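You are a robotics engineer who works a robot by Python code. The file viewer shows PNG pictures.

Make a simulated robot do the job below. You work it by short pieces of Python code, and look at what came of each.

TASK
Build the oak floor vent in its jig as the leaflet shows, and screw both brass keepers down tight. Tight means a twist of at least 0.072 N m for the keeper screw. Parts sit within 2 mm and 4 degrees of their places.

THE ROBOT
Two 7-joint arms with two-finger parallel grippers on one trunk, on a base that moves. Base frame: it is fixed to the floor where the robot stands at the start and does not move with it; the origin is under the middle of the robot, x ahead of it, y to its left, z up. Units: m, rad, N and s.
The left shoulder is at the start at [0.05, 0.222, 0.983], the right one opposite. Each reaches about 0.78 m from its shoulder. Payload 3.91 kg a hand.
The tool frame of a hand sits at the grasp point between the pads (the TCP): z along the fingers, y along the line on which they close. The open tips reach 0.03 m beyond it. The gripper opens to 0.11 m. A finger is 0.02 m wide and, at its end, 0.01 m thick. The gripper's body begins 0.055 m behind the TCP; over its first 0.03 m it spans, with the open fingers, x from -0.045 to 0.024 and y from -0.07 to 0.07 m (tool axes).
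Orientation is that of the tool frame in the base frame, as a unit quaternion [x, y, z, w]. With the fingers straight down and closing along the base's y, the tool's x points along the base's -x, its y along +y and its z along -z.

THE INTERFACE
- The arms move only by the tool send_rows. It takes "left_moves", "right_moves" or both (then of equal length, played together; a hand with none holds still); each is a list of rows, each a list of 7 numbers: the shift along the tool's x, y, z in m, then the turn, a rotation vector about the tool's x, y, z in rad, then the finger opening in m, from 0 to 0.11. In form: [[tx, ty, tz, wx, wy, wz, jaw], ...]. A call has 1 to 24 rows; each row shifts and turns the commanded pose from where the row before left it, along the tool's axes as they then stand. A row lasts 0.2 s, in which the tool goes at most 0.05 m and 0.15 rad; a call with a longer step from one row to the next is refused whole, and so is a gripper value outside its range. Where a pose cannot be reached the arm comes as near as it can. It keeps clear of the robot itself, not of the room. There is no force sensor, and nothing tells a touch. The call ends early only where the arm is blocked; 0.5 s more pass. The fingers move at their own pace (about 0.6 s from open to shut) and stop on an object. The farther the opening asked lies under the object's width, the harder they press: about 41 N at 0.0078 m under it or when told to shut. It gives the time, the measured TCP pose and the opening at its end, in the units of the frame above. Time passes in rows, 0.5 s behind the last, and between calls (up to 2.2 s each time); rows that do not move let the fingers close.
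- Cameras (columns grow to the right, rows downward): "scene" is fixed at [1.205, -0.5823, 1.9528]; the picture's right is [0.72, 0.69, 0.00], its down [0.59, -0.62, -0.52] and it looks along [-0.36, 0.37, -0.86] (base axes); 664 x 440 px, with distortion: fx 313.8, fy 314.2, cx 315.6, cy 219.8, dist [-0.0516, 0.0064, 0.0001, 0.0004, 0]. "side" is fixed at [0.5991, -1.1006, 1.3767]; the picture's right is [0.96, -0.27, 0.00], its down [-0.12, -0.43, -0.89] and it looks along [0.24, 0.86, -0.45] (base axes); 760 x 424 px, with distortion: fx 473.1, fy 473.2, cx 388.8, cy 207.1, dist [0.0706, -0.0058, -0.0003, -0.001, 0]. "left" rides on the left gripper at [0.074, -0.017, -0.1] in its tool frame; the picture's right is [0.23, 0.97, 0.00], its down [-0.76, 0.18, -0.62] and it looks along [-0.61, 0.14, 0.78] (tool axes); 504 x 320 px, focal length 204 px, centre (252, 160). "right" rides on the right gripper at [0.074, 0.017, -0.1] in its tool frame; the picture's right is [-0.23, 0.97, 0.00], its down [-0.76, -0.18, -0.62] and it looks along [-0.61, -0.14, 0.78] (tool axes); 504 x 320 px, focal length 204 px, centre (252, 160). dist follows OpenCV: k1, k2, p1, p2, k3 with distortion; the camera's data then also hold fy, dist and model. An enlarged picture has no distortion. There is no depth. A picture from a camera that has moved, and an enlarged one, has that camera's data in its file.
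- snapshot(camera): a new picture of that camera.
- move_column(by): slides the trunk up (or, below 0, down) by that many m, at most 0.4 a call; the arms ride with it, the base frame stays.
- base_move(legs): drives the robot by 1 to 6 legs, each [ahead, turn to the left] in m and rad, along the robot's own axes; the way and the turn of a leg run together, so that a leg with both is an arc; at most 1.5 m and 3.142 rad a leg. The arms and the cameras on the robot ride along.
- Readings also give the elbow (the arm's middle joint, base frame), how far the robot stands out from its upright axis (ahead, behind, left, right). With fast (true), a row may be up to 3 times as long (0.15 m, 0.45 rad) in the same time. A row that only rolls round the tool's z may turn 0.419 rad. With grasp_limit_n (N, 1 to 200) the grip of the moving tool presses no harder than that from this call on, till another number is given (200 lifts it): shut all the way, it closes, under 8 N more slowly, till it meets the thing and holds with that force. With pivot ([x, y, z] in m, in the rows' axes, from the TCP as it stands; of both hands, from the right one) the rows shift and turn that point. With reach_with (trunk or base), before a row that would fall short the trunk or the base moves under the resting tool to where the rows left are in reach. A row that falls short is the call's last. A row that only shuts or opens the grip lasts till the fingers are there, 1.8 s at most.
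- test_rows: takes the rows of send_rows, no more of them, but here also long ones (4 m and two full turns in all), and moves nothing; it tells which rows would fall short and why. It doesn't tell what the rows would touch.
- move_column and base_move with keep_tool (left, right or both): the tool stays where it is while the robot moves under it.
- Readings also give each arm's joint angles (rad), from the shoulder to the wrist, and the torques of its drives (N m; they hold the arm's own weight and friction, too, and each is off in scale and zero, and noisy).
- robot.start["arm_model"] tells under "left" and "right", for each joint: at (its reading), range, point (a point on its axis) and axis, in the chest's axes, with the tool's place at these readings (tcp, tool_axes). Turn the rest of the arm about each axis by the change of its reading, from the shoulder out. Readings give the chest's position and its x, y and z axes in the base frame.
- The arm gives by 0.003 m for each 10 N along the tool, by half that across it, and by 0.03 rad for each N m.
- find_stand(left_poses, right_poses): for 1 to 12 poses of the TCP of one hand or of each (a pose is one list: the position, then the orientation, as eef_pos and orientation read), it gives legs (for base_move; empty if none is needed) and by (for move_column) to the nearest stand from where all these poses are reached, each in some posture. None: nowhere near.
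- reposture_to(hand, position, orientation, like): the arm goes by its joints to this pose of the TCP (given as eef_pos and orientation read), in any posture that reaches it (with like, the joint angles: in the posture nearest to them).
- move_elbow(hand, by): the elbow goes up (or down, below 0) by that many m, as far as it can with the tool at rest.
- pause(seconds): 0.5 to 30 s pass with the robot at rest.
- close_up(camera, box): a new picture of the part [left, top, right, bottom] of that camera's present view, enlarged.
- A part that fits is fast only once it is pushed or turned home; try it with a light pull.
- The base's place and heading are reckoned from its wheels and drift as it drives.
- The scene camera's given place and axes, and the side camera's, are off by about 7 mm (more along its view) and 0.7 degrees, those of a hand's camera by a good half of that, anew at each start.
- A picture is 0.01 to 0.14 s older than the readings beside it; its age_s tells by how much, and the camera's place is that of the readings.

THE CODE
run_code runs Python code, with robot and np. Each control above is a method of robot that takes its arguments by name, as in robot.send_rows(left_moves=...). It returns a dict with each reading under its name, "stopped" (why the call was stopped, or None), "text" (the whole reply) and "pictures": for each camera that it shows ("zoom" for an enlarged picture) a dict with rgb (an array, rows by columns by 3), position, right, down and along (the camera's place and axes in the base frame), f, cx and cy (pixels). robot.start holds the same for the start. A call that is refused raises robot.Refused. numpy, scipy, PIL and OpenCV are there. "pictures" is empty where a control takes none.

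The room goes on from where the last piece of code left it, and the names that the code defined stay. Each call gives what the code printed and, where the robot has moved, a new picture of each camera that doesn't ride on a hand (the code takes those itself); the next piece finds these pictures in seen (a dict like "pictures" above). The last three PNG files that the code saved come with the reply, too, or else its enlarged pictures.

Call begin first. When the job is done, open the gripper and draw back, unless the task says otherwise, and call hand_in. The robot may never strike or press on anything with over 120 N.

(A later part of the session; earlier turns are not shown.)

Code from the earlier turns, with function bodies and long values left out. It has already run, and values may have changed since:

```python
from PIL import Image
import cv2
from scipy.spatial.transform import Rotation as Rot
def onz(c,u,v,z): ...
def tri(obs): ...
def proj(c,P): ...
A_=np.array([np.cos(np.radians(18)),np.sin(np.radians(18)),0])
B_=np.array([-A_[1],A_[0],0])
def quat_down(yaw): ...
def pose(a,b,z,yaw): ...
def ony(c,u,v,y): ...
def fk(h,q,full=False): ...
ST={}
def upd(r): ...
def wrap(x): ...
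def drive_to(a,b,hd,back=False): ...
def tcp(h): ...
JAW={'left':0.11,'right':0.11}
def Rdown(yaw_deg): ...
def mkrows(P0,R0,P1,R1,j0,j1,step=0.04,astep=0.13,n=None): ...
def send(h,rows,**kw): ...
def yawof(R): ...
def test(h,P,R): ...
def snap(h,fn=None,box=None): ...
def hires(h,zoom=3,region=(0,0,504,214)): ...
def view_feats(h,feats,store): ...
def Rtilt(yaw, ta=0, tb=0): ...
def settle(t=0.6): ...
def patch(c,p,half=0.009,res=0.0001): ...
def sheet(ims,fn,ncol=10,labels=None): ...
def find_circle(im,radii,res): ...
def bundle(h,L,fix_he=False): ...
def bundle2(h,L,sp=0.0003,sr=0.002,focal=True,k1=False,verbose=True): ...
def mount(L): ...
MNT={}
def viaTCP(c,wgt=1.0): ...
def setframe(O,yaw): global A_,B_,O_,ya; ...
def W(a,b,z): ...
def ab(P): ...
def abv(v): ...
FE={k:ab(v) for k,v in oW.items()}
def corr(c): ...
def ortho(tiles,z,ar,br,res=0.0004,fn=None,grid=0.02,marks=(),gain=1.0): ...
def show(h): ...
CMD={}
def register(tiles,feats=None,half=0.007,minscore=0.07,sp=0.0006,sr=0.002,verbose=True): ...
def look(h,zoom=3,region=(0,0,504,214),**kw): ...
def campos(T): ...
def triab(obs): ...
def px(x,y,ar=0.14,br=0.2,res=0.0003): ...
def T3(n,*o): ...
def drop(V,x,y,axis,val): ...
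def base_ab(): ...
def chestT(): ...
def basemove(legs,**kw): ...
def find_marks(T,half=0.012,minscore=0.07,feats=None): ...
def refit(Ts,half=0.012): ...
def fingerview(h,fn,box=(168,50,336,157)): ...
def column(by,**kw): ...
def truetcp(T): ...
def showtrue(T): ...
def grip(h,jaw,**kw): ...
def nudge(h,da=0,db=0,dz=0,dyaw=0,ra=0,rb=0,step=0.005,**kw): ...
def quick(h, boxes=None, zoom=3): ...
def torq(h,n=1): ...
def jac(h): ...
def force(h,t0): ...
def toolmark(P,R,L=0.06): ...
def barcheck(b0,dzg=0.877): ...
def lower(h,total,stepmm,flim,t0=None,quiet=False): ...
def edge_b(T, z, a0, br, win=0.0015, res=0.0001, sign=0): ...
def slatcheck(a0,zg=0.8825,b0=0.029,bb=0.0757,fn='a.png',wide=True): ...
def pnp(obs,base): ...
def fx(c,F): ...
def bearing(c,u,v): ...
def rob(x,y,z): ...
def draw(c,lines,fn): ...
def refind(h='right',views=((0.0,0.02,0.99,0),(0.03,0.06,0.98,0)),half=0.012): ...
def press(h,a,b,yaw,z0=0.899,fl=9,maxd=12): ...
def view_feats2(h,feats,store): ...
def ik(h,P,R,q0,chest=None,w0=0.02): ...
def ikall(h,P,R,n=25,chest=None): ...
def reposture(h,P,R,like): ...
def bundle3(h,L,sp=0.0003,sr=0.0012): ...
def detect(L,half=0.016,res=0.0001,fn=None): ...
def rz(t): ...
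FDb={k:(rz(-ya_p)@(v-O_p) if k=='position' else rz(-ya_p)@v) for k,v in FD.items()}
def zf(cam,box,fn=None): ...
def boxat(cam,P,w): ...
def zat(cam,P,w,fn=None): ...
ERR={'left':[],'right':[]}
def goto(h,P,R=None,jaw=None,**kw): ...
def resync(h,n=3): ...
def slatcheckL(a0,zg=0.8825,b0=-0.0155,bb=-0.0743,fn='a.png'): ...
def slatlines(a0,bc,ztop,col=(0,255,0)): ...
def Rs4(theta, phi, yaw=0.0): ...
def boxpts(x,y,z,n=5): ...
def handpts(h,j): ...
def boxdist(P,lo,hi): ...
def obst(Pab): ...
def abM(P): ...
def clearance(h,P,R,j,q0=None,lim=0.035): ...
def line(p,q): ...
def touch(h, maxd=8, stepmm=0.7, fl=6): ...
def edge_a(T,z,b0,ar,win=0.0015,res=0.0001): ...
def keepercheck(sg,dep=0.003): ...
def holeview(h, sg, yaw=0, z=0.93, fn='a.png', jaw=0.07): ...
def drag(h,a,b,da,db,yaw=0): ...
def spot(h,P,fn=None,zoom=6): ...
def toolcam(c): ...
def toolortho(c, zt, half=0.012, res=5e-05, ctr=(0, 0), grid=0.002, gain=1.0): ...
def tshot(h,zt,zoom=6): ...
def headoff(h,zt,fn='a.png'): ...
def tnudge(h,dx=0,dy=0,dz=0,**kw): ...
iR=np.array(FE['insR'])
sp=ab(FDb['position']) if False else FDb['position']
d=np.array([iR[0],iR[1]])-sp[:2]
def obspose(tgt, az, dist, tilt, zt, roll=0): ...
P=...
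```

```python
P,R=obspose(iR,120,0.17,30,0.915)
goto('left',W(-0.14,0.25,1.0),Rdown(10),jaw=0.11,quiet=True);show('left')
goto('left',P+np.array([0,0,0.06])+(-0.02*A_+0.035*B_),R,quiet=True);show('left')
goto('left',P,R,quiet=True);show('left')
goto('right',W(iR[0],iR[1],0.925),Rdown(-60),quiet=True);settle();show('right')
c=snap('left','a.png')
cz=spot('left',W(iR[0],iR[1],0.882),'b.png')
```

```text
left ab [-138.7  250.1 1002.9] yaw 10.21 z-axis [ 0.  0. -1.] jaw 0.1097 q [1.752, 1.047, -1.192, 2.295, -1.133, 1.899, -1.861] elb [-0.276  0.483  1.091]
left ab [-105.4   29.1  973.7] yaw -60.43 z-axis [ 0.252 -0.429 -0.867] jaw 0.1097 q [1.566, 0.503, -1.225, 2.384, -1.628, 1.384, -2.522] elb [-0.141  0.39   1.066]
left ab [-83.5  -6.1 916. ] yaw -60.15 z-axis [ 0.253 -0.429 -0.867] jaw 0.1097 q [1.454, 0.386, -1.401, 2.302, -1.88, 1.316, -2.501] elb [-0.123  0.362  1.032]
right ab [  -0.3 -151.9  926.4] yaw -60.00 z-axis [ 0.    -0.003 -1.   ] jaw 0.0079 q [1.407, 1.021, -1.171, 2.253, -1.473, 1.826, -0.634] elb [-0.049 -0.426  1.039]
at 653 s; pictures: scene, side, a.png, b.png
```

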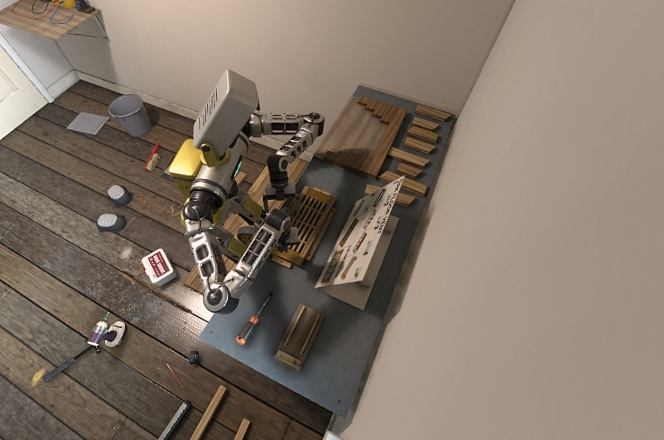

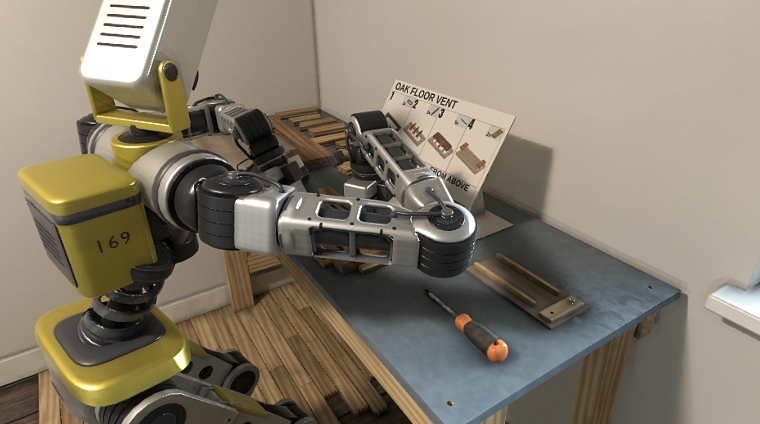

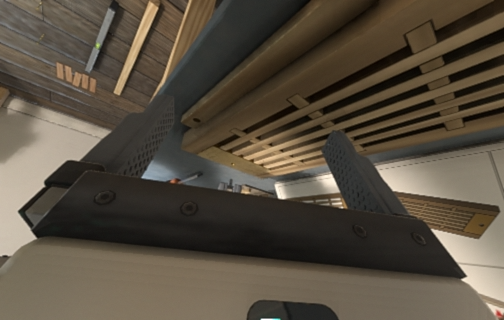

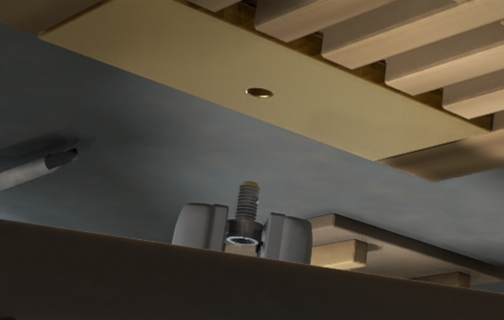

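```python
def vortho(c,P0,half=0.02,zr=None,res=0.0001,fn=None,grid=0.002,gain=1.3,marks=()):
    # vertical plane through P0 (bench a,b,z) facing the camera; z up
    c=corr(c);P0w=W(*P0);d=P0w-c['position'];d[2]=0;d/=np.linalg.norm(d);r=np.cross(d,[0,0,1.])
    zr=zr or (P0[2]-half,P0[2]+half)
    xs=np.arange(-half,half,res);zs=np.arange(zr[1],zr[0],-res);X,Z=np.meshgrid(xs,zs)
    P=np.array([P0w[0],P0w[1],0])+X[...,None]*r+Z[...,None]*np.array([0,0,1.])
    uv=proj(c,P.reshape(-1,3)).reshape(X.shape+(2,)).astype(np.float32)
    im=cv2.remap(np.ascontiguousarray(c['rgb']),uv[...,0]-0.5,uv[...,1]-0.5,cv2.INTER_CUBIC);o=(255*(im/255.)**(1/gain)).astype(np.uint8)
    for z in np.arange(np.ceil(zr[0]/grid)*grid,zr[1],grid):
        y=int(round((zr[1]-z)/res));cv2.line(o,(0,y),(8,y),(255,255,0),1);cv2.putText(o,'%d'%round(z*1000),(10,y+4),0,0.35,(255,255,0),1)
    for x in np.arange(np.ceil(-half/grid)*grid,half,grid):
        k=int(round((x+half)/res));cv2.line(o,(k,0),(k,6),(255,255,0),1)
        if round(x/grid)%2==0: cv2.putText(o,'%d'%round(x*1000),(k-6,18),0,0.35,(255,255,0),1)
    k=int(round(half/res))
    for y in range(0,o.shape[0],12): cv2.line(o,(k,y),(k,y+2),(0,255,0),1)
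    for m in marks:
        dm=W(*m)-c['position'];t=((P0w-c['position'])@d)/(dm@d);Q=c['position']+t*dm
        cv2.drawMarker(o,(int(round(((Q-P0w)@r+half)/res)),int(round((zr[1]-Q[2])/res))),(255,0,0),cv2.MARKER_CROSS,11,1)
    if fn:Image.fromarray(o).save(fn)
    vortho.r=abv(r);return o
def watch(P0,fn='a.png',half=0.016,zr=None,res=0.00006,h='left',**kw):
    zr=zr or (P0[2]-half,P0[2]+half)
    c=spot(h,W(P0[0],P0[1],np.mean(zr)));watch.c=c
    return vortho(c,P0,half,zr,res,fn,**kw)
P,R=obspose(iR,120,0.16,40,0.915)
goto('left',P,R,quiet=True);settle();show('left');show('right');print(campos(snap('left')))
o=watch((iR[0],iR[1],0.88),'a.png',half=0.02,zr=(0.856,0.906),res=0.00007,marks=[(iR[0],iR[1],0.864),ab(tcp('right')[0]+tcp('right')[1]@np.array([0,0,0.03]))])
```

```text
left ab [-79.3 -14.6 916. ] yaw -60.06 z-axis [ 0.323 -0.558 -0.764] jaw 0.1097 q [1.37, 0.445, -1.4, 2.356, -2.051, 1.185, -2.489] elb [-0.137  0.373  1.011]
right ab [  -0.3 -151.9  926.4] yaw -60.00 z-axis [ 0.    -0.003 -1.   ] jaw 0.0079 q [1.407, 1.023, -1.171, 2.253, -1.473, 1.827, -0.634] elb [-0.049 -0.426  1.039]
[-0.1551  0.0771  0.9474]
at 654 s; pictures: scene, side, a.png
```

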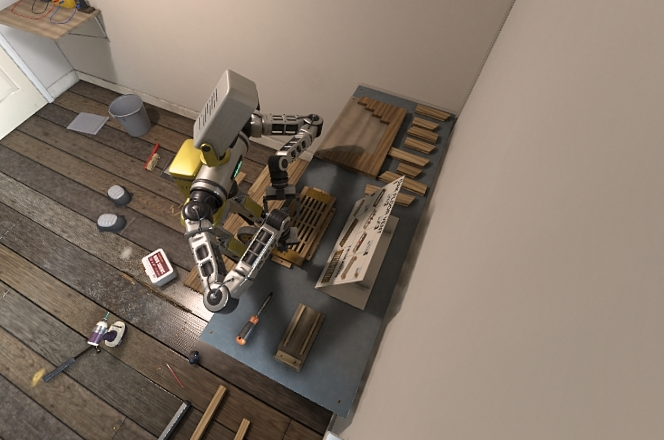

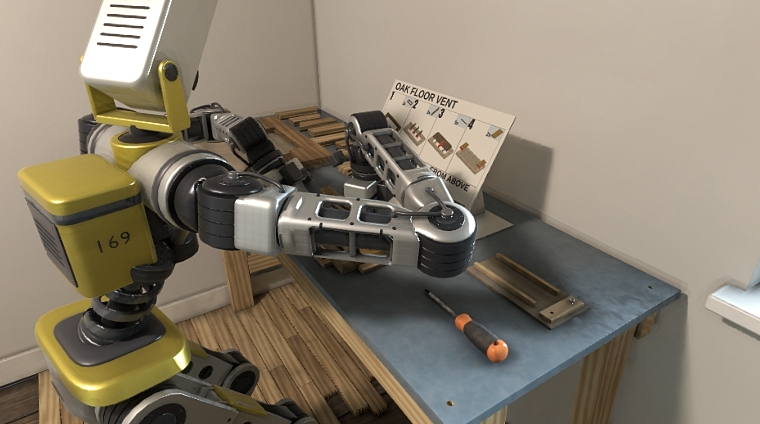

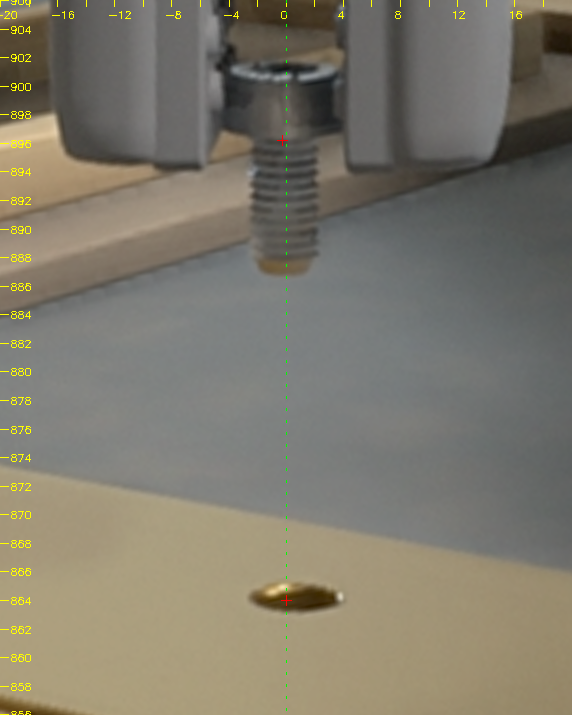

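```python
goto('right',W(iR[0],iR[1],0.9055),Rdown(-60),step=0.01,quiet=True);settle();show('right')
print((abv(np.array(ERR['right'][-3:]).T.mean(1))*1000).round(2))
o=watch((iR[0],iR[1],0.87),'a.png',half=0.014,zr=(0.858,0.886),res=0.00005,marks=[(iR[0],iR[1],0.864)]);print(vortho.r)
c=spot('right',W(iR[0],iR[1],0.866),'b.png')
print(ab(truetcp(c)[0]))
o=ortho(c,0.864,(iR[0]-0.01,iR[0]+0.01),(iR[1]-0.01,iR[1]+0.01),0.00005,'c.png',grid=0.002,marks=[iR[:2]])
```

```text
right ab [  -1.5 -152.3  906.1] yaw -60.00 z-axis [ 0.    -0.003 -1.   ] jaw 0.0079 q [1.356, 1.028, -1.173, 2.265, -1.52, 1.806, -0.639] elb [-0.051 -0.428  1.028]
[-0.87  0.62  0.67]
[-0.8292 -0.559   0.    ]
[-0.0012 -0.1521  0.9052]
at 655 s; pictures: scene, side, a.png, b.png, c.png
```

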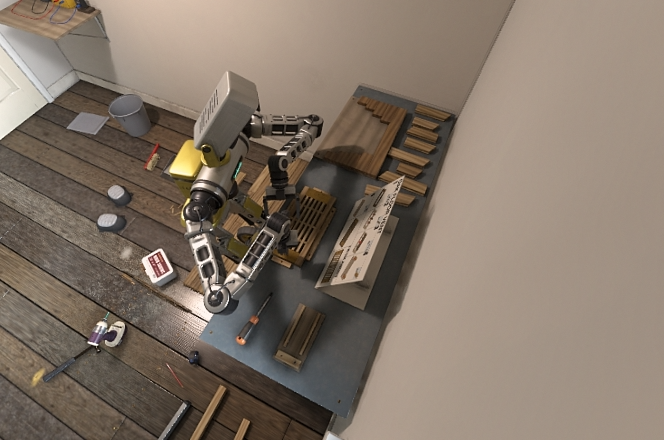

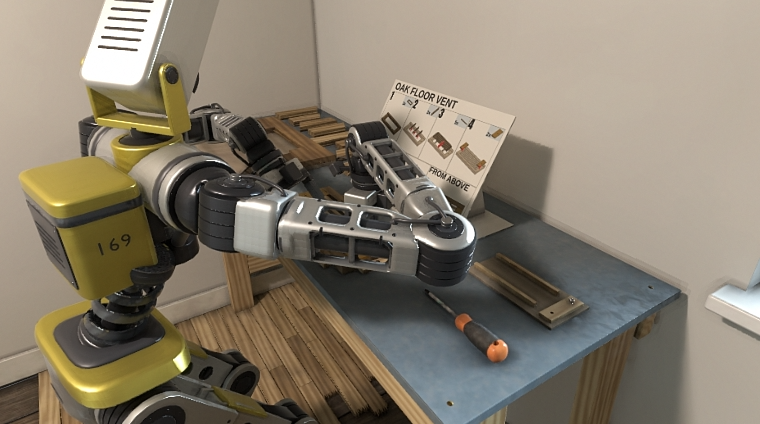

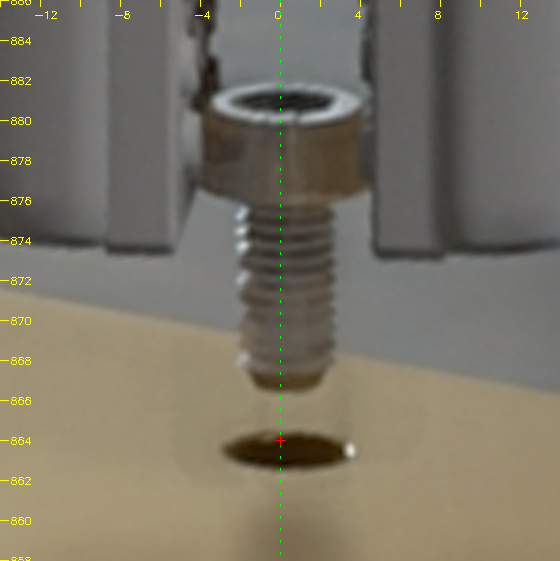

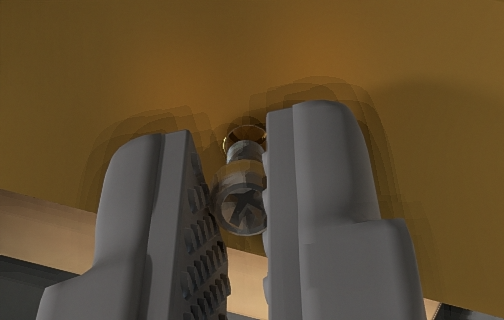

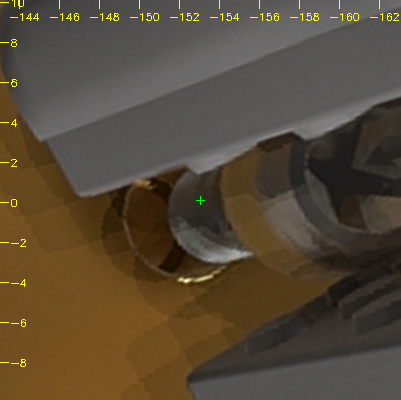

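```python
ok=lower('right',9.5,0.8,4)
print(ok);show('right')
o=watch((iR[0],iR[1],0.87),'a.png',half=0.014,zr=(0.858,0.880),res=0.00005,marks=[(iR[0],iR[1],0.864)])
```

```text
cmd z 904.2 meas [  -0.4 -152.3  904.8] F [0.1 0.4 0.7]
cmd z 903.4 meas [   0.3 -153.3  903.2] F [-0.2 -0.2 -0.4]
cmd z 902.6 meas [   0.3 -153.   902.2] F [-0.4  0.1 -0.4]
cmd z 901.8 meas [   0.  -153.1  900.7] F [-0.3  0.3 -0.8]
cmd z 901.0 meas [   0.  -153.1  900.6] F [ 0.3  0.9 -0.2]
cmd z 900.2 meas [  -0.1 -152.9  900.8] F [-0.3  0.  -0.7]
cmd z 899.4 meas [   0.4 -151.6  900.4] F [-0.3  0.1 -0.4]
cmd z 898.6 meas [   0.3 -151.6  900.3] F [0.1 0.6 0.3]
cmd z 897.8 meas [  -0.4 -152.8  897.2] F [-0.9  4.2 -0.9]
cmd z 897.0 meas [   0.2 -153.   895.6] F [-0.9  3.5  1.4]
cmd z 896.2 meas [   0.1 -152.9  895.6] F [ 1.7  4.5 -4.2]
False
right ab [   0.1 -152.9  895.6] yaw -60.00 z-axis [ 0.001 -0.006 -1.   ] jaw 0.0079 q [1.333, 1.03, -1.189, 2.269, -1.552, 1.791, -0.644] elb [-0.054 -0.426  1.027]
at 661 s; pictures: scene, side, a.png
```

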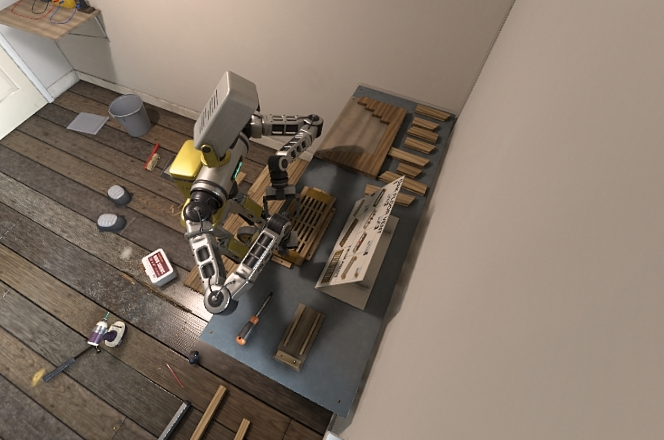

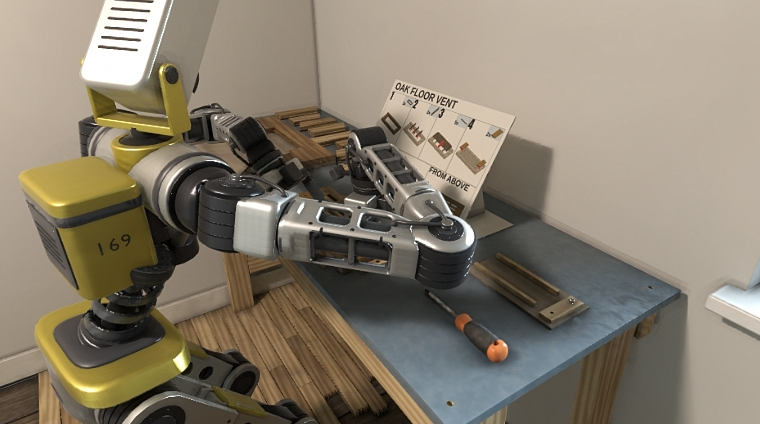

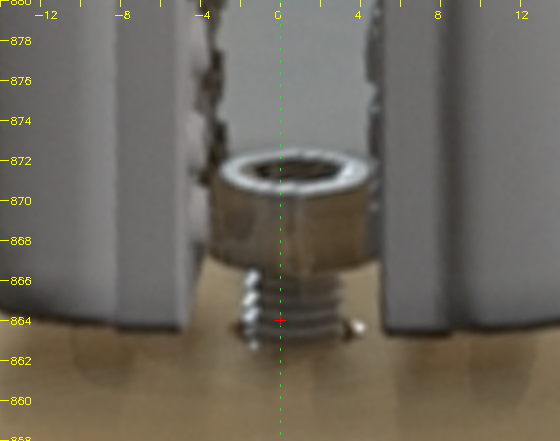

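```python
YAW={'right':-60.}
def turn(h,to,dz=0,chunk=40,tlim=None,t0=None,quiet=False,astep=0.14):
    y0=YAW[h];n=max(1,int(np.ceil(abs(to-y0)/chunk)));P0=CMD[h][0].copy();out=[]
    for k in range(1,n+1):
        y=y0+(to-y0)*k/n;P=P0+np.array([0,0,dz/1000*k/n]);R=rz(np.radians(y-YAW[h]))@CMD[h][1]
        goto(h,P,R,astep=astep,check=False,quiet=True);YAW[h]=y
        tq=ST[h+'_joint torques'][6];Pm,Rm=tcp(h);ey=np.degrees(Rot.from_matrix(Rm@R.T).as_rotvec()[2])
        out.append((y,tq,ey))
        if not quiet: print('yaw %.0f'%y,'lag %.2f'%ey,'tq7 %.3f'%tq,'q7 %.2f'%ST[h+'_joint angles'][6],(ab(Pm)*1000).round(1),'cmdz %.1f'%(P[2]*1000),'jaw',ST[h+'_grip_width'],'' if t0 is None else force(h,t0))
        if tlim is not None and abs(tq)>tlim: break
    return np.array(out)
print(rz(0.1))
print([round(torq('right',1)[6],3) for i in range(1)], torq('right',4)[6])
tA=torq('right',3)
r=turn('right',62,0,t0=tA)
r=turn('right',-255,-0.7,t0=tA,tlim=0.6)
o=watch((iR[0],iR[1],0.87),'a.png',half=0.014,zr=(0.858,0.880),res=0.00005,marks=[(iR[0],iR[1],0.864)])
```

```text
[[ 0.995  -0.0998  0.    ]
 [ 0.0998  0.995   0.    ]
 [ 0.      0.      1.    ]]
[np.float64(0.03)] 0.065
yaw -30 lag -0.12 tq7 -0.020 q7 -1.17 [  -0.2 -151.9  895.1] cmdz 896.2 jaw 0.0079 [ 0.4 -1.4  1.3]
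yaw 1 lag -0.25 tq7 -0.010 q7 -1.70 [   0.1 -154.2  895.8] cmdz 896.2 jaw 0.0079 [-2.3 -2.   2.5]
yaw 32 lag -0.17 tq7 0.020 q7 -2.24 [   0.4 -154.2  895.8] cmdz 896.2 jaw 0.0079 [-2.  -2.1  2.1]
yaw 62 lag 0.10 tq7 -0.030 q7 -2.77 [   0.7 -152.2  895.3] cmdz 896.2 jaw 0.0079 [-2.4  0.1  2.1]
yaw 22 lag 0.42 tq7 0.100 q7 -2.08 [   0.8 -152.7  895.1] cmdz 896.1 jaw 0.0079 [-2.6 -0.8  1.7]
yaw -17 lag 0.38 tq7 0.110 q7 -1.40 [  -0.2 -153.8  895.7] cmdz 896.0 jaw 0.0079 [-1.9  0.3  1. ]
yaw -57 lag 0.28 tq7 0.130 q7 -0.70 [  -0.1 -154.6  895.9] cmdz 895.9 jaw 0.0079 [0.2 4.3 0.3]
yaw -96 lag 0.25 tq7 0.110 q7 -0.01 [  -0.5 -154.1  896.4] cmdz 895.8 jaw 0.0079 [1.1 0.5 1. ]
yaw -136 lag 0.43 tq7 0.110 q7 0.68 [  -0.  -154.   896.4] cmdz 895.8 jaw 0.0079 [ 0.5 -0.2  3.7]
yaw -176 lag 0.46 tq7 0.120 q7 1.37 [  -0.9 -152.9  895.4] cmdz 895.7 jaw 0.0079 [0.2 0.4 2.6]
yaw -215 lag 0.21 tq7 0.110 q7 2.06 [  -0.2 -152.7  895.3] cmdz 895.6 jaw 0.0079 [ 1.5 -1.5  1.2]
yaw -255 lag 0.33 tq7 0.100 q7 2.76 [   0.3 -152.4  895.2] cmdz 895.5 jaw 0.0079 [-0.2 -2.7  1.6]
at 679 s; pictures: scene, side, a.png
```

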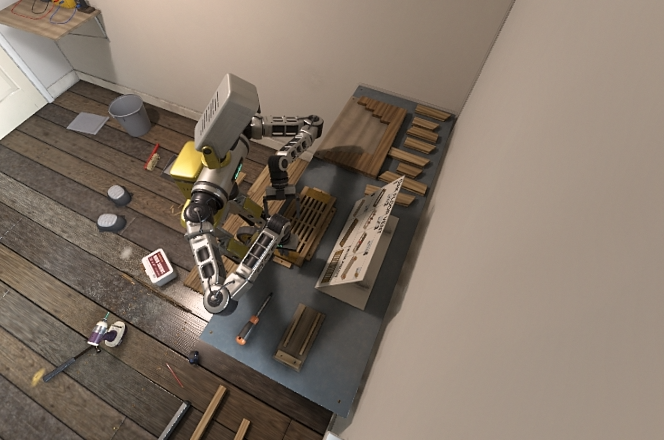

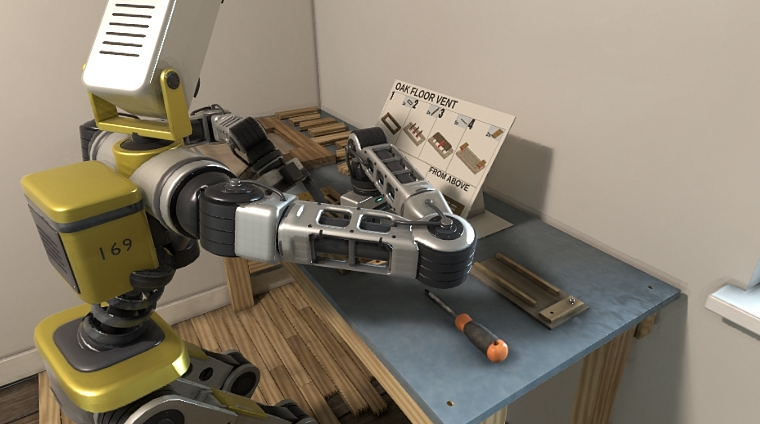

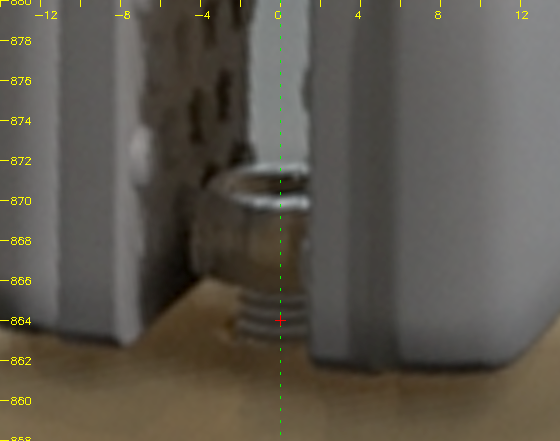

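```python
grip('right',0.02)
r=turn('right',-60,0.5,chunk=100,astep=0.4)
o=watch((iR[0],iR[1],0.87),'a.png',half=0.014,zr=(0.858,0.880),res=0.00005,marks=[(iR[0],iR[1],0.864)])
off,o=headoff('right',tcp('right')[0][2]-0.8708,'b.png')
```

```text
jaw 0.0197
yaw -158 lag 0.30 tq7 0.090 q7 1.05 [  -1.2 -152.6  896.4] cmdz 895.7 jaw 0.0197 
yaw -60 lag -0.00 tq7 0.050 q7 -0.65 [  -0.9 -152.4  896.6] cmdz 896.0 jaw 0.0197 
head offset in tool x,y mm [-1.77  0.15] 0.093
at 682 s; pictures: scene, side, a.png, b.png
```

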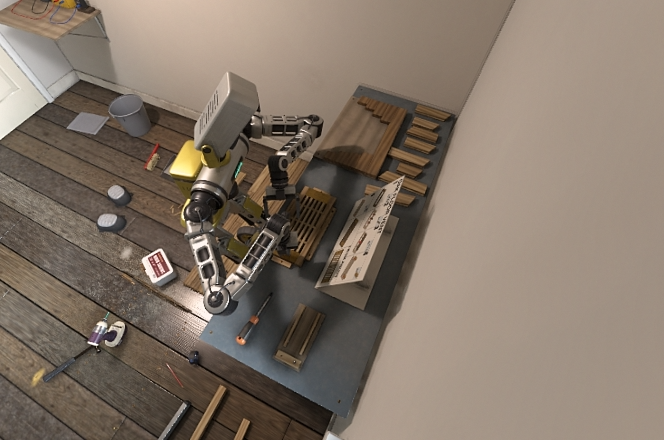

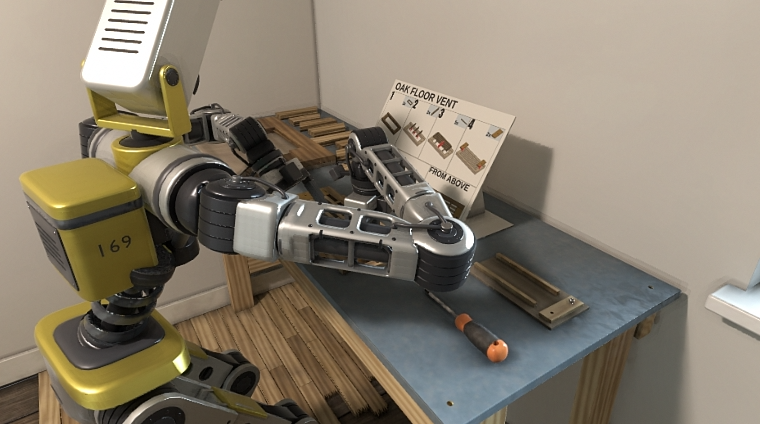

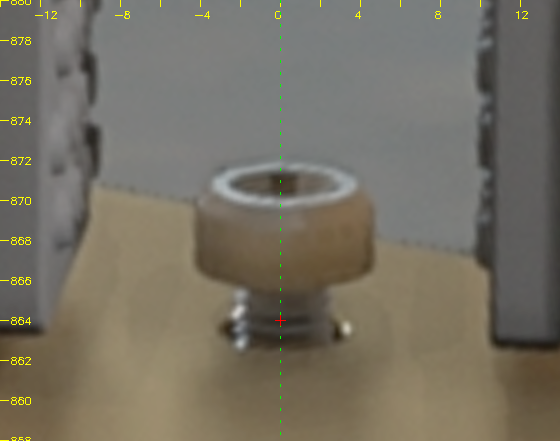

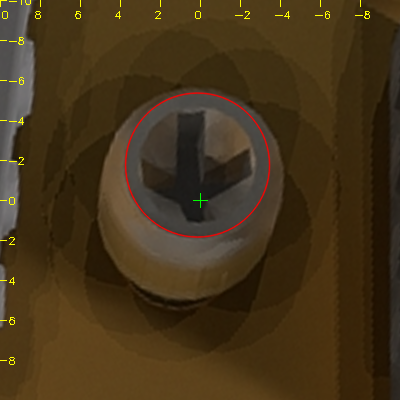

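```python
def centre(h,ztop,tol=0.35,it=3):
    for i in range(it):
        zt=0.5*(tcp(h)[0][2]+CMD[h][0][2])-ztop
        off,o=headoff(h,zt,'b.png');e=off*1000-np.array([0,0.25])
        if np.abs(e).max()<tol or np.abs(e).max()>4: break
        P,R=CMD[h];Pn=P+R@np.array([e[0],e[1],0])/1000*0.8
        goto(h,Pn+np.array([0,0,0.003]),R,check=False,quiet=True);goto(h,Pn,R,check=False,quiet=True)
    print('cmd',(ab(CMD[h][0])*1000).round(1),'meas',(ab(tcp(h)[0])*1000).round(1))
r=turn('right',62,0,chunk=130,astep=0.4)
centre('right',0.8713)
grip('right',0.0,grasp_limit_n=20)
tA=torq('right',2)
r=turn('right',-240,-0.7,t0=tA,tlim=0.25,chunk=60)
tB=torq('right',2)
for i in range(3):
    nudge('right',dz=0.7,quiet=True);print((ab(tcp('right')[0])*1000).round(1),force('right',tB))
o=watch((iR[0],iR[1],0.87),'a.png',half=0.014,zr=(0.858,0.880),res=0.00005,marks=[(iR[0],iR[1],0.864)])
nudge('right',dz=-2.1,quiet=True)
```

```text
yaw 62 lag 0.26 tq7 0.110 q7 -2.78 [  -1.1 -152.2  896.4] cmdz 896.0 jaw 0.0197 
head offset in tool x,y mm [ 0.17 -1.08] 0.108
head offset in tool x,y mm [0.48 0.42] 0.105
head offset in tool x,y mm [0.27 0.57] 0.105
cmd [   0.7 -153.9  896. ] meas [   0.2 -152.9  896.7]
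jaw 0.0081
yaw 12 lag 0.08 tq7 0.120 q7 -1.90 [   0.3 -153.   896.4] cmdz 895.9 jaw 0.008 [ 0.2  1.2 -1.6]
yaw -39 lag -0.09 tq7 0.090 q7 -1.02 [   1.2 -153.1  893.9] cmdz 895.8 jaw 0.008 [ 0.6  1.3 -0.9]
yaw -89 lag -0.21 tq7 0.130 q7 -0.14 [   0.8 -153.2  893.7] cmdz 895.6 jaw 0.008 [ 0.7  1.4 -0.8]
yaw -139 lag -0.11 tq7 0.120 q7 0.74 [   0.3 -152.2  896.5] cmdz 895.5 jaw 0.008 [ 2.3  5.4 -0.8]
yaw -190 lag 0.02 tq7 0.110 q7 1.62 [   0.2 -152.1  896.4] cmdz 895.4 jaw 0.008 [ 1.5  3.3 -2.8]
yaw -240 lag -0.00 tq7 0.130 q7 2.50 [   0.4 -151.8  896.3] cmdz 895.3 jaw 0.008 [ 1.8  2.9 -1.2]
[   0.8 -151.8  896.4] [-0.3 -0.9  5.7]
[   0.8 -151.8  896.5] [-0.4 -0.3  6.4]
[   0.4 -153.2  897.1] [ 0.2 -0.2  6.2]
at 701 s; pictures: scene, side, b.png, a.png
```

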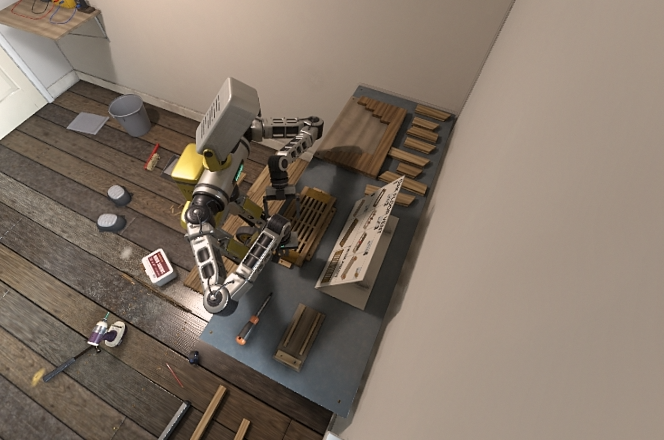

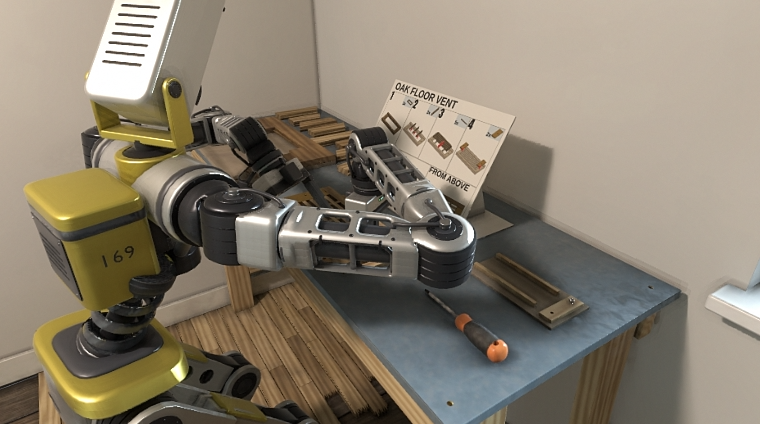

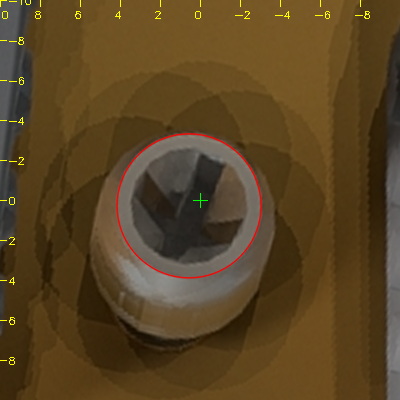

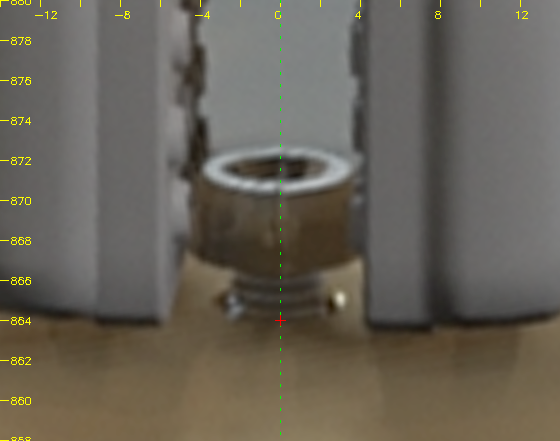

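```python
print(ST['chest position']);show('left');show('right')
grip('right',0.02);settle()
o=watch((iR[0],iR[1],0.87),'a.png',half=0.014,zr=(0.858,0.880),res=0.00005,marks=[(iR[0],iR[1],0.864)])
c=spot('left',W(iR[0],iR[1],0.866),'b.png',zoom=3)
```

```text
[0.4066, -0.2929, 1.0361]
left ab [-78.3 -15.5 914.8] yaw -60.04 z-axis [ 0.323 -0.555 -0.766] jaw 0.1097 q [1.426, 0.433, -1.344, 2.353, -1.963, 1.215, -2.485] elb [-0.131  0.373  1.002]
right ab [  -0.3 -152.9  895.1] yaw 120.10 z-axis [ 0.002 -0.001 -1.   ] jaw 0.008 q [1.478, 1.044, -1.274, 2.258, -1.47, 1.768, 2.498] elb [-0.054 -0.431  1.028]
jaw 0.0198
at 703 s; pictures: scene, side, a.png, b.png
```

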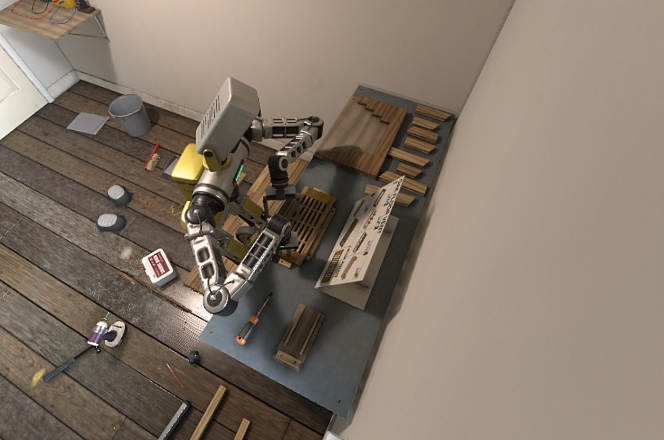

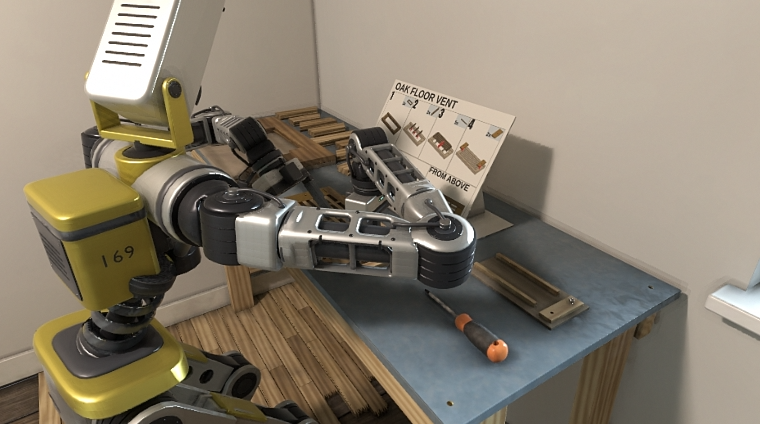

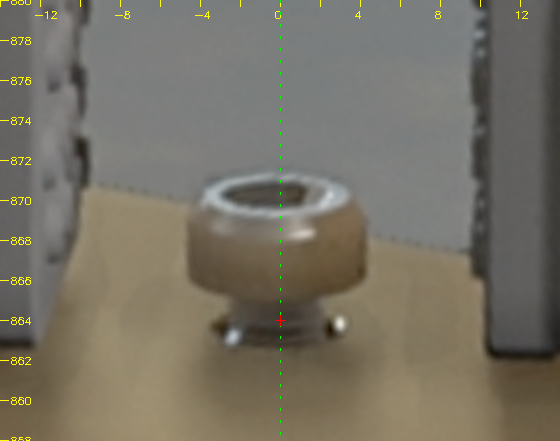

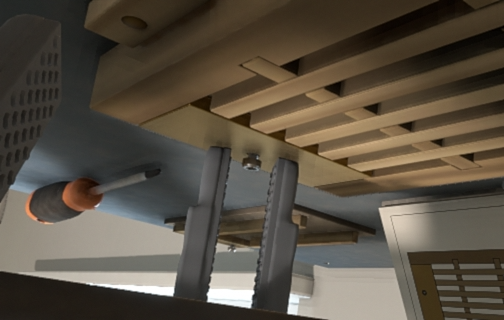

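```python
def stroke(h,ztop,y0=58,y1=-242,fn=15,tlim=0.19,chunk=60,zg=0.8955,doc=True):
    if JAW[h]<0.015: grip(h,0.02)
    turn(h,y0,(zg-CMD[h][0][2])*1000,chunk=110,astep=0.4,quiet=True)
    if doc: centre(h,ztop,tol=0.5,it=2)
    grip(h,0.0,grasp_limit_n=fn)
    tA=torq(h,2)
    r=turn(h,y1,-0.8*abs(y1-y0)/360,t0=tA,tlim=tlim,chunk=chunk)
    grip(h,0.02);return r
outs=[]
zt=0.8706
for k in range(3):
    r=stroke('right',zt);zt-=0.00067
    outs.append(watch((iR[0],iR[1],0.87),None,half=0.008,zr=(0.860,0.874),res=0.00004,marks=[(iR[0],iR[1],0.864)]))
    if r[-1,1]>0.19:break
Image.fromarray(np.hstack(outs)).save('a.png');print(ST['chest position'])
```

```text
head offset in tool x,y mm [-0.05  0.02] 0.11
cmd [   0.7 -153.9  895.5] meas [  -0.3 -153.3  895. ]
jaw 0.0082
yaw -2 lag 0.19 tq7 0.030 q7 -1.66 [  -0.1 -153.2  894.9] cmdz 895.4 jaw 0.0085 [ 0.2 -0.6  2.3]
yaw -62 lag -0.11 tq7 0.120 q7 -0.60 [  -0.3 -153.2  894.8] cmdz 895.2 jaw 0.0085 [-0.8  3.7  0.8]
yaw -122 lag 0.09 tq7 0.110 q7 0.44 [  -0.3 -153.1  894.7] cmdz 895.1 jaw 0.0085 [ 0.5  0.4 -0.5]
yaw -182 lag -0.04 tq7 0.120 q7 1.49 [  -0.6 -153.1  894.6] cmdz 895.0 jaw 0.0085 [-0.9  3.2  0.1]
yaw -242 lag 0.40 tq7 0.100 q7 2.53 [  -0.4 -153.1  894.6] cmdz 894.8 jaw 0.0085 [ 0.5 -0.6  6.6]
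jaw 0.0202
head offset in tool x,y mm [0.  0.2] 0.108
cmd [   0.7 -153.9  895.5] meas [   1.7 -153.5  895.6]
jaw 0.0077
yaw -2 lag 0.30 tq7 0.110 q7 -1.66 [   1.8 -153.5  895.3] cmdz 895.4 jaw 0.0077 [ 0.1  0.9 -0.6]
yaw -62 lag -0.11 tq7 0.090 q7 -0.61 [   1.8 -153.5  895.3] cmdz 895.2 jaw 0.0077 [0.1 0.6 6.4]
yaw -122 lag 0.02 tq7 0.110 q7 0.43 [   1.9 -153.7  895.4] cmdz 895.1 jaw 0.0077 [ 0.3 -0.8  4.9]
yaw -182 lag 0.07 tq7 0.080 q7 1.48 [   0.3 -153.9  895.4] cmdz 895.0 jaw 0.0077 [1.4 1.4 6.6]
yaw -242 lag -0.00 tq7 0.120 q7 2.53 [   0.3 -153.8  895.2] cmdz 894.8 jaw 0.0077 [1.5 1.1 5.3]
jaw 0.0198
head offset in tool x,y mm [-0.28  0.66] 0.111
cmd [   0.7 -153.9  895.5] meas [   0.7 -153.1  895.5]
jaw 0.0085
yaw -2 lag 0.19 tq7 0.090 q7 -1.66 [   0.4 -152.7  895.5] cmdz 895.4 jaw 0.0083 [-0.1  0.8  6.5]
yaw -62 lag 0.15 tq7 0.130 q7 -0.61 [   0.3 -152.9  895.4] cmdz 895.2 jaw 0.0083 [-0.  -0.2  4.9]
yaw -122 lag 0.18 tq7 0.120 q7 0.44 [  -0.4 -153.9  895.6] cmdz 895.1 jaw 0.0083 [0.7 1.5 4. ]
yaw -182 lag -0.27 tq7 0.110 q7 1.49 [  -0.2 -153.9  895.7] cmdz 895.0 jaw 0.0082 [0.9 1.7 5.1]
yaw -242 lag -0.11 tq7 0.110 q7 2.53 [  -0.1 -154.   895.8] cmdz 894.8 jaw 0.0077 [0.7 1.4 2.2]
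jaw 0.0195
[0.4071, -0.2935, 1.0348]
at 755 s; pictures: scene, side, b.png, a.png
```

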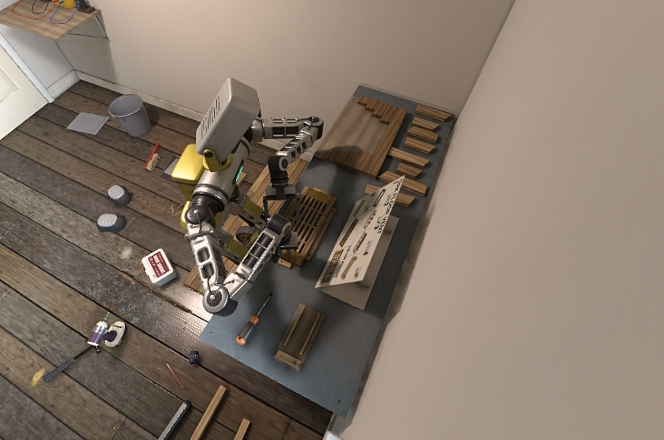

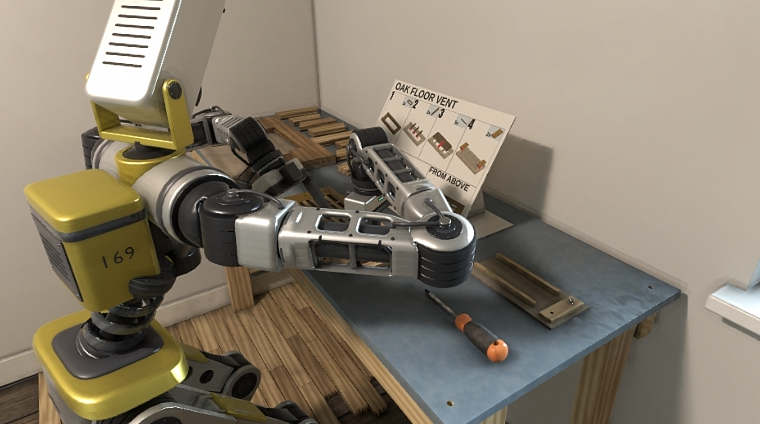

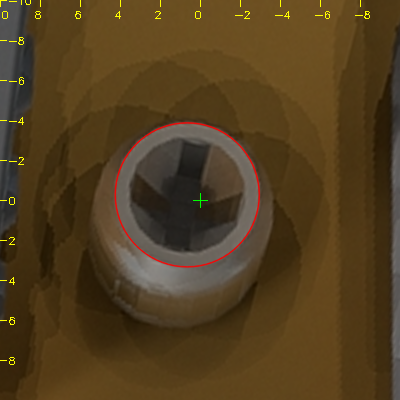

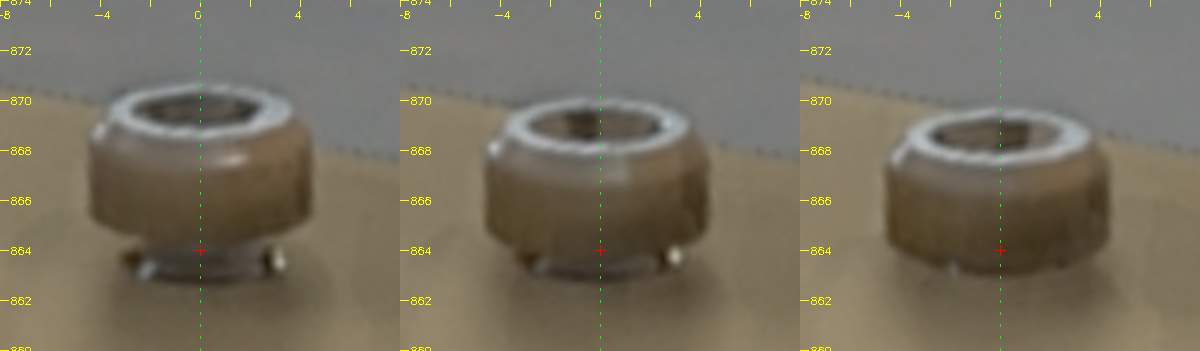

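```python
r=stroke('right',0.8688,fn=10,tlim=0.165,chunk=20,zg=0.8953)
o=watch((iR[0],iR[1],0.87),'a.png',half=0.008,zr=(0.860,0.874),res=0.00003,marks=[(iR[0],iR[1],0.864)])
```

```text
head offset in tool x,y mm [-0.15 -0.04] 0.107
cmd [   0.7 -153.9  895.3] meas [  -0.  -153.6  895.7]
jaw 0.0075
yaw 38 lag -0.01 tq7 0.100 q7 -2.35 [   0.3 -153.7  895.6] cmdz 895.3 jaw 0.0075 [ 0.1  0.8 -0.8]
yaw 18 lag -0.06 tq7 0.120 q7 -2.00 [   0.2 -153.5  895.6] cmdz 895.2 jaw 0.0075 [-0.6  2.1 -1.3]
yaw -2 lag 0.07 tq7 0.070 q7 -1.66 [   0.3 -153.3  895.6] cmdz 895.2 jaw 0.0075 [-0.3  0.9  0.4]
yaw -22 lag -0.03 tq7 0.090 q7 -1.30 [   0.2 -153.4  895.6] cmdz 895.1 jaw 0.0073 [ 3.   2.7 -0.8]
yaw -42 lag 0.21 tq7 0.100 q7 -0.96 [   0.4 -153.6  895.6] cmdz 895.1 jaw 0.0079 [0.7 0.6 5.9]
yaw -62 lag -0.11 tq7 0.120 q7 -0.61 [   0.4 -153.5  895.5] cmdz 895.0 jaw 0.0075 [ 1.2 -0.3  2.7]
yaw -82 lag 0.13 tq7 0.100 q7 -0.26 [   0.5 -153.5  895.5] cmdz 895.0 jaw 0.0075 [1.4 0.5 2.8]
yaw -102 lag 0.23 tq7 0.110 q7 0.09 [   0.6 -153.4  895.6] cmdz 894.9 jaw 0.0075 [1.5 0.7 5.2]
yaw -122 lag -0.14 tq7 0.120 q7 0.44 [   0.4 -153.4  895.5] cmdz 894.9 jaw 0.0075 [1.8 1.6 3.3]
yaw -142 lag -0.26 tq7 0.100 q7 0.79 [   0.5 -153.3  895.5] cmdz 894.9 jaw 0.0075 [1.2 1.6 2.3]
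yaw -162 lag -0.42 tq7 0.110 q7 1.14 [   0.7 -154.4  896.4] cmdz 894.8 jaw 0.0075 [ 0.3 -0.1  3.5]
yaw -182 lag 0.19 tq7 0.110 q7 1.48 [   0.8 -154.4  896.6] cmdz 894.8 jaw 0.0075 [1.  0.6 4.5]
yaw -202 lag 0.09 tq7 0.110 q7 1.83 [   0.8 -154.4  896.3] cmdz 894.7 jaw 0.0075 [0.8 0.9 2.1]
yaw -222 lag -0.26 tq7 0.110 q7 2.19 [   0.6 -154.6  896.3] cmdz 894.7 jaw 0.0074 [-0.  -0.1  3.2]
yaw -242 lag 0.04 tq7 0.050 q7 2.53 [   0.4 -154.4  896.3] cmdz 894.6 jaw 0.0077 [0.1 2.5 2.3]
jaw 0.0201
at 777 s; pictures: scene, side, b.png, a.png
```

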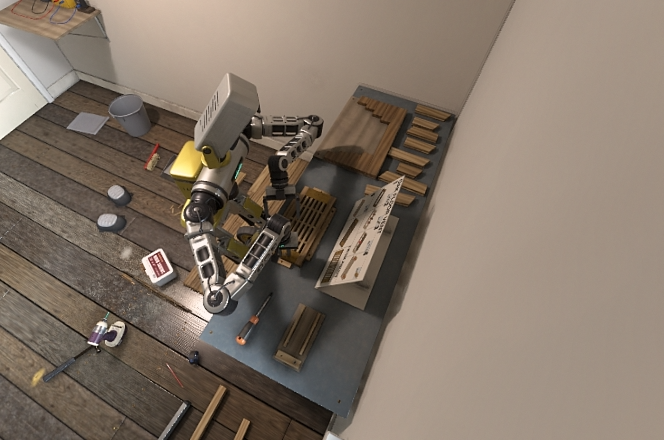

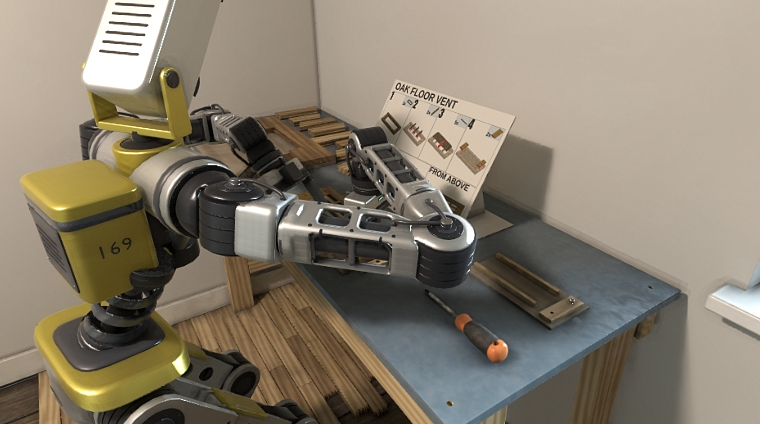

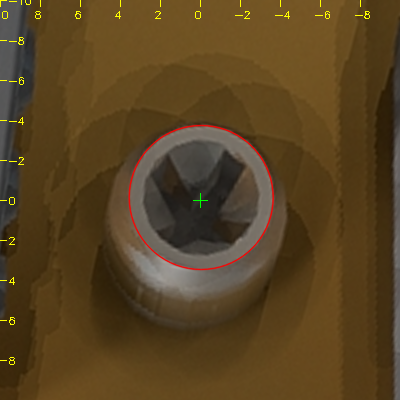

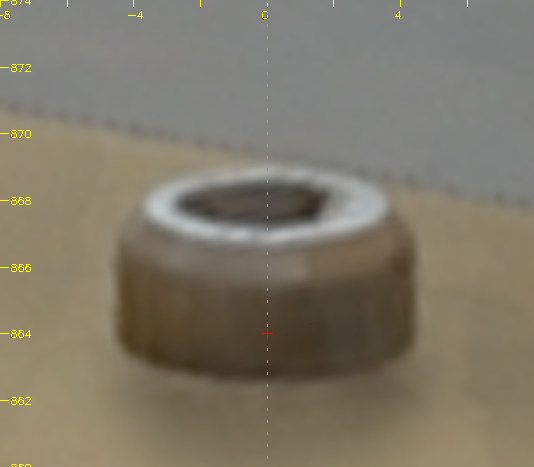

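```python
r=stroke('right',0.8682,fn=10,tlim=0.165,chunk=12,zg=0.8950)
o=watch((iR[0],iR[1],0.87),'a.png',half=0.008,zr=(0.860,0.874),res=0.00003,marks=[(iR[0],iR[1],0.864)])
o1=np.array(Image.open('b.png'))
off,o2=headoff('right',tcp('right')[0][2]-0.868,None);Image.fromarray(np.hstack([o1,o2])).save('b.png');print(YAW)
```

```text
head offset in tool x,y mm [0.29 0.27] 0.107
cmd [   0.7 -153.9  895. ] meas [   0.5 -153.1  896.2]
jaw 0.0076
yaw 46 lag -0.20 tq7 0.160 q7 -2.49 [   0.5 -153.1  896.2] cmdz 895.0 jaw 0.0076 [ 0.1  0.9 -0.8]
yaw 34 lag -0.00 tq7 0.160 q7 -2.29 [   0.5 -153.1  896.2] cmdz 894.9 jaw 0.0076 [ 0.2  0.7 -0.8]
yaw 22 lag 0.18 tq7 0.190 q7 -2.08 [   0.5 -153.2  896.2] cmdz 894.9 jaw 0.0076 [ 0.2  0.8 -0.5]
jaw 0.0196
head offset in tool x,y mm [-0.16  0.24] 0.105
{'right': 22.0}
at 787 s; pictures: scene, side, a.png, b.png
```

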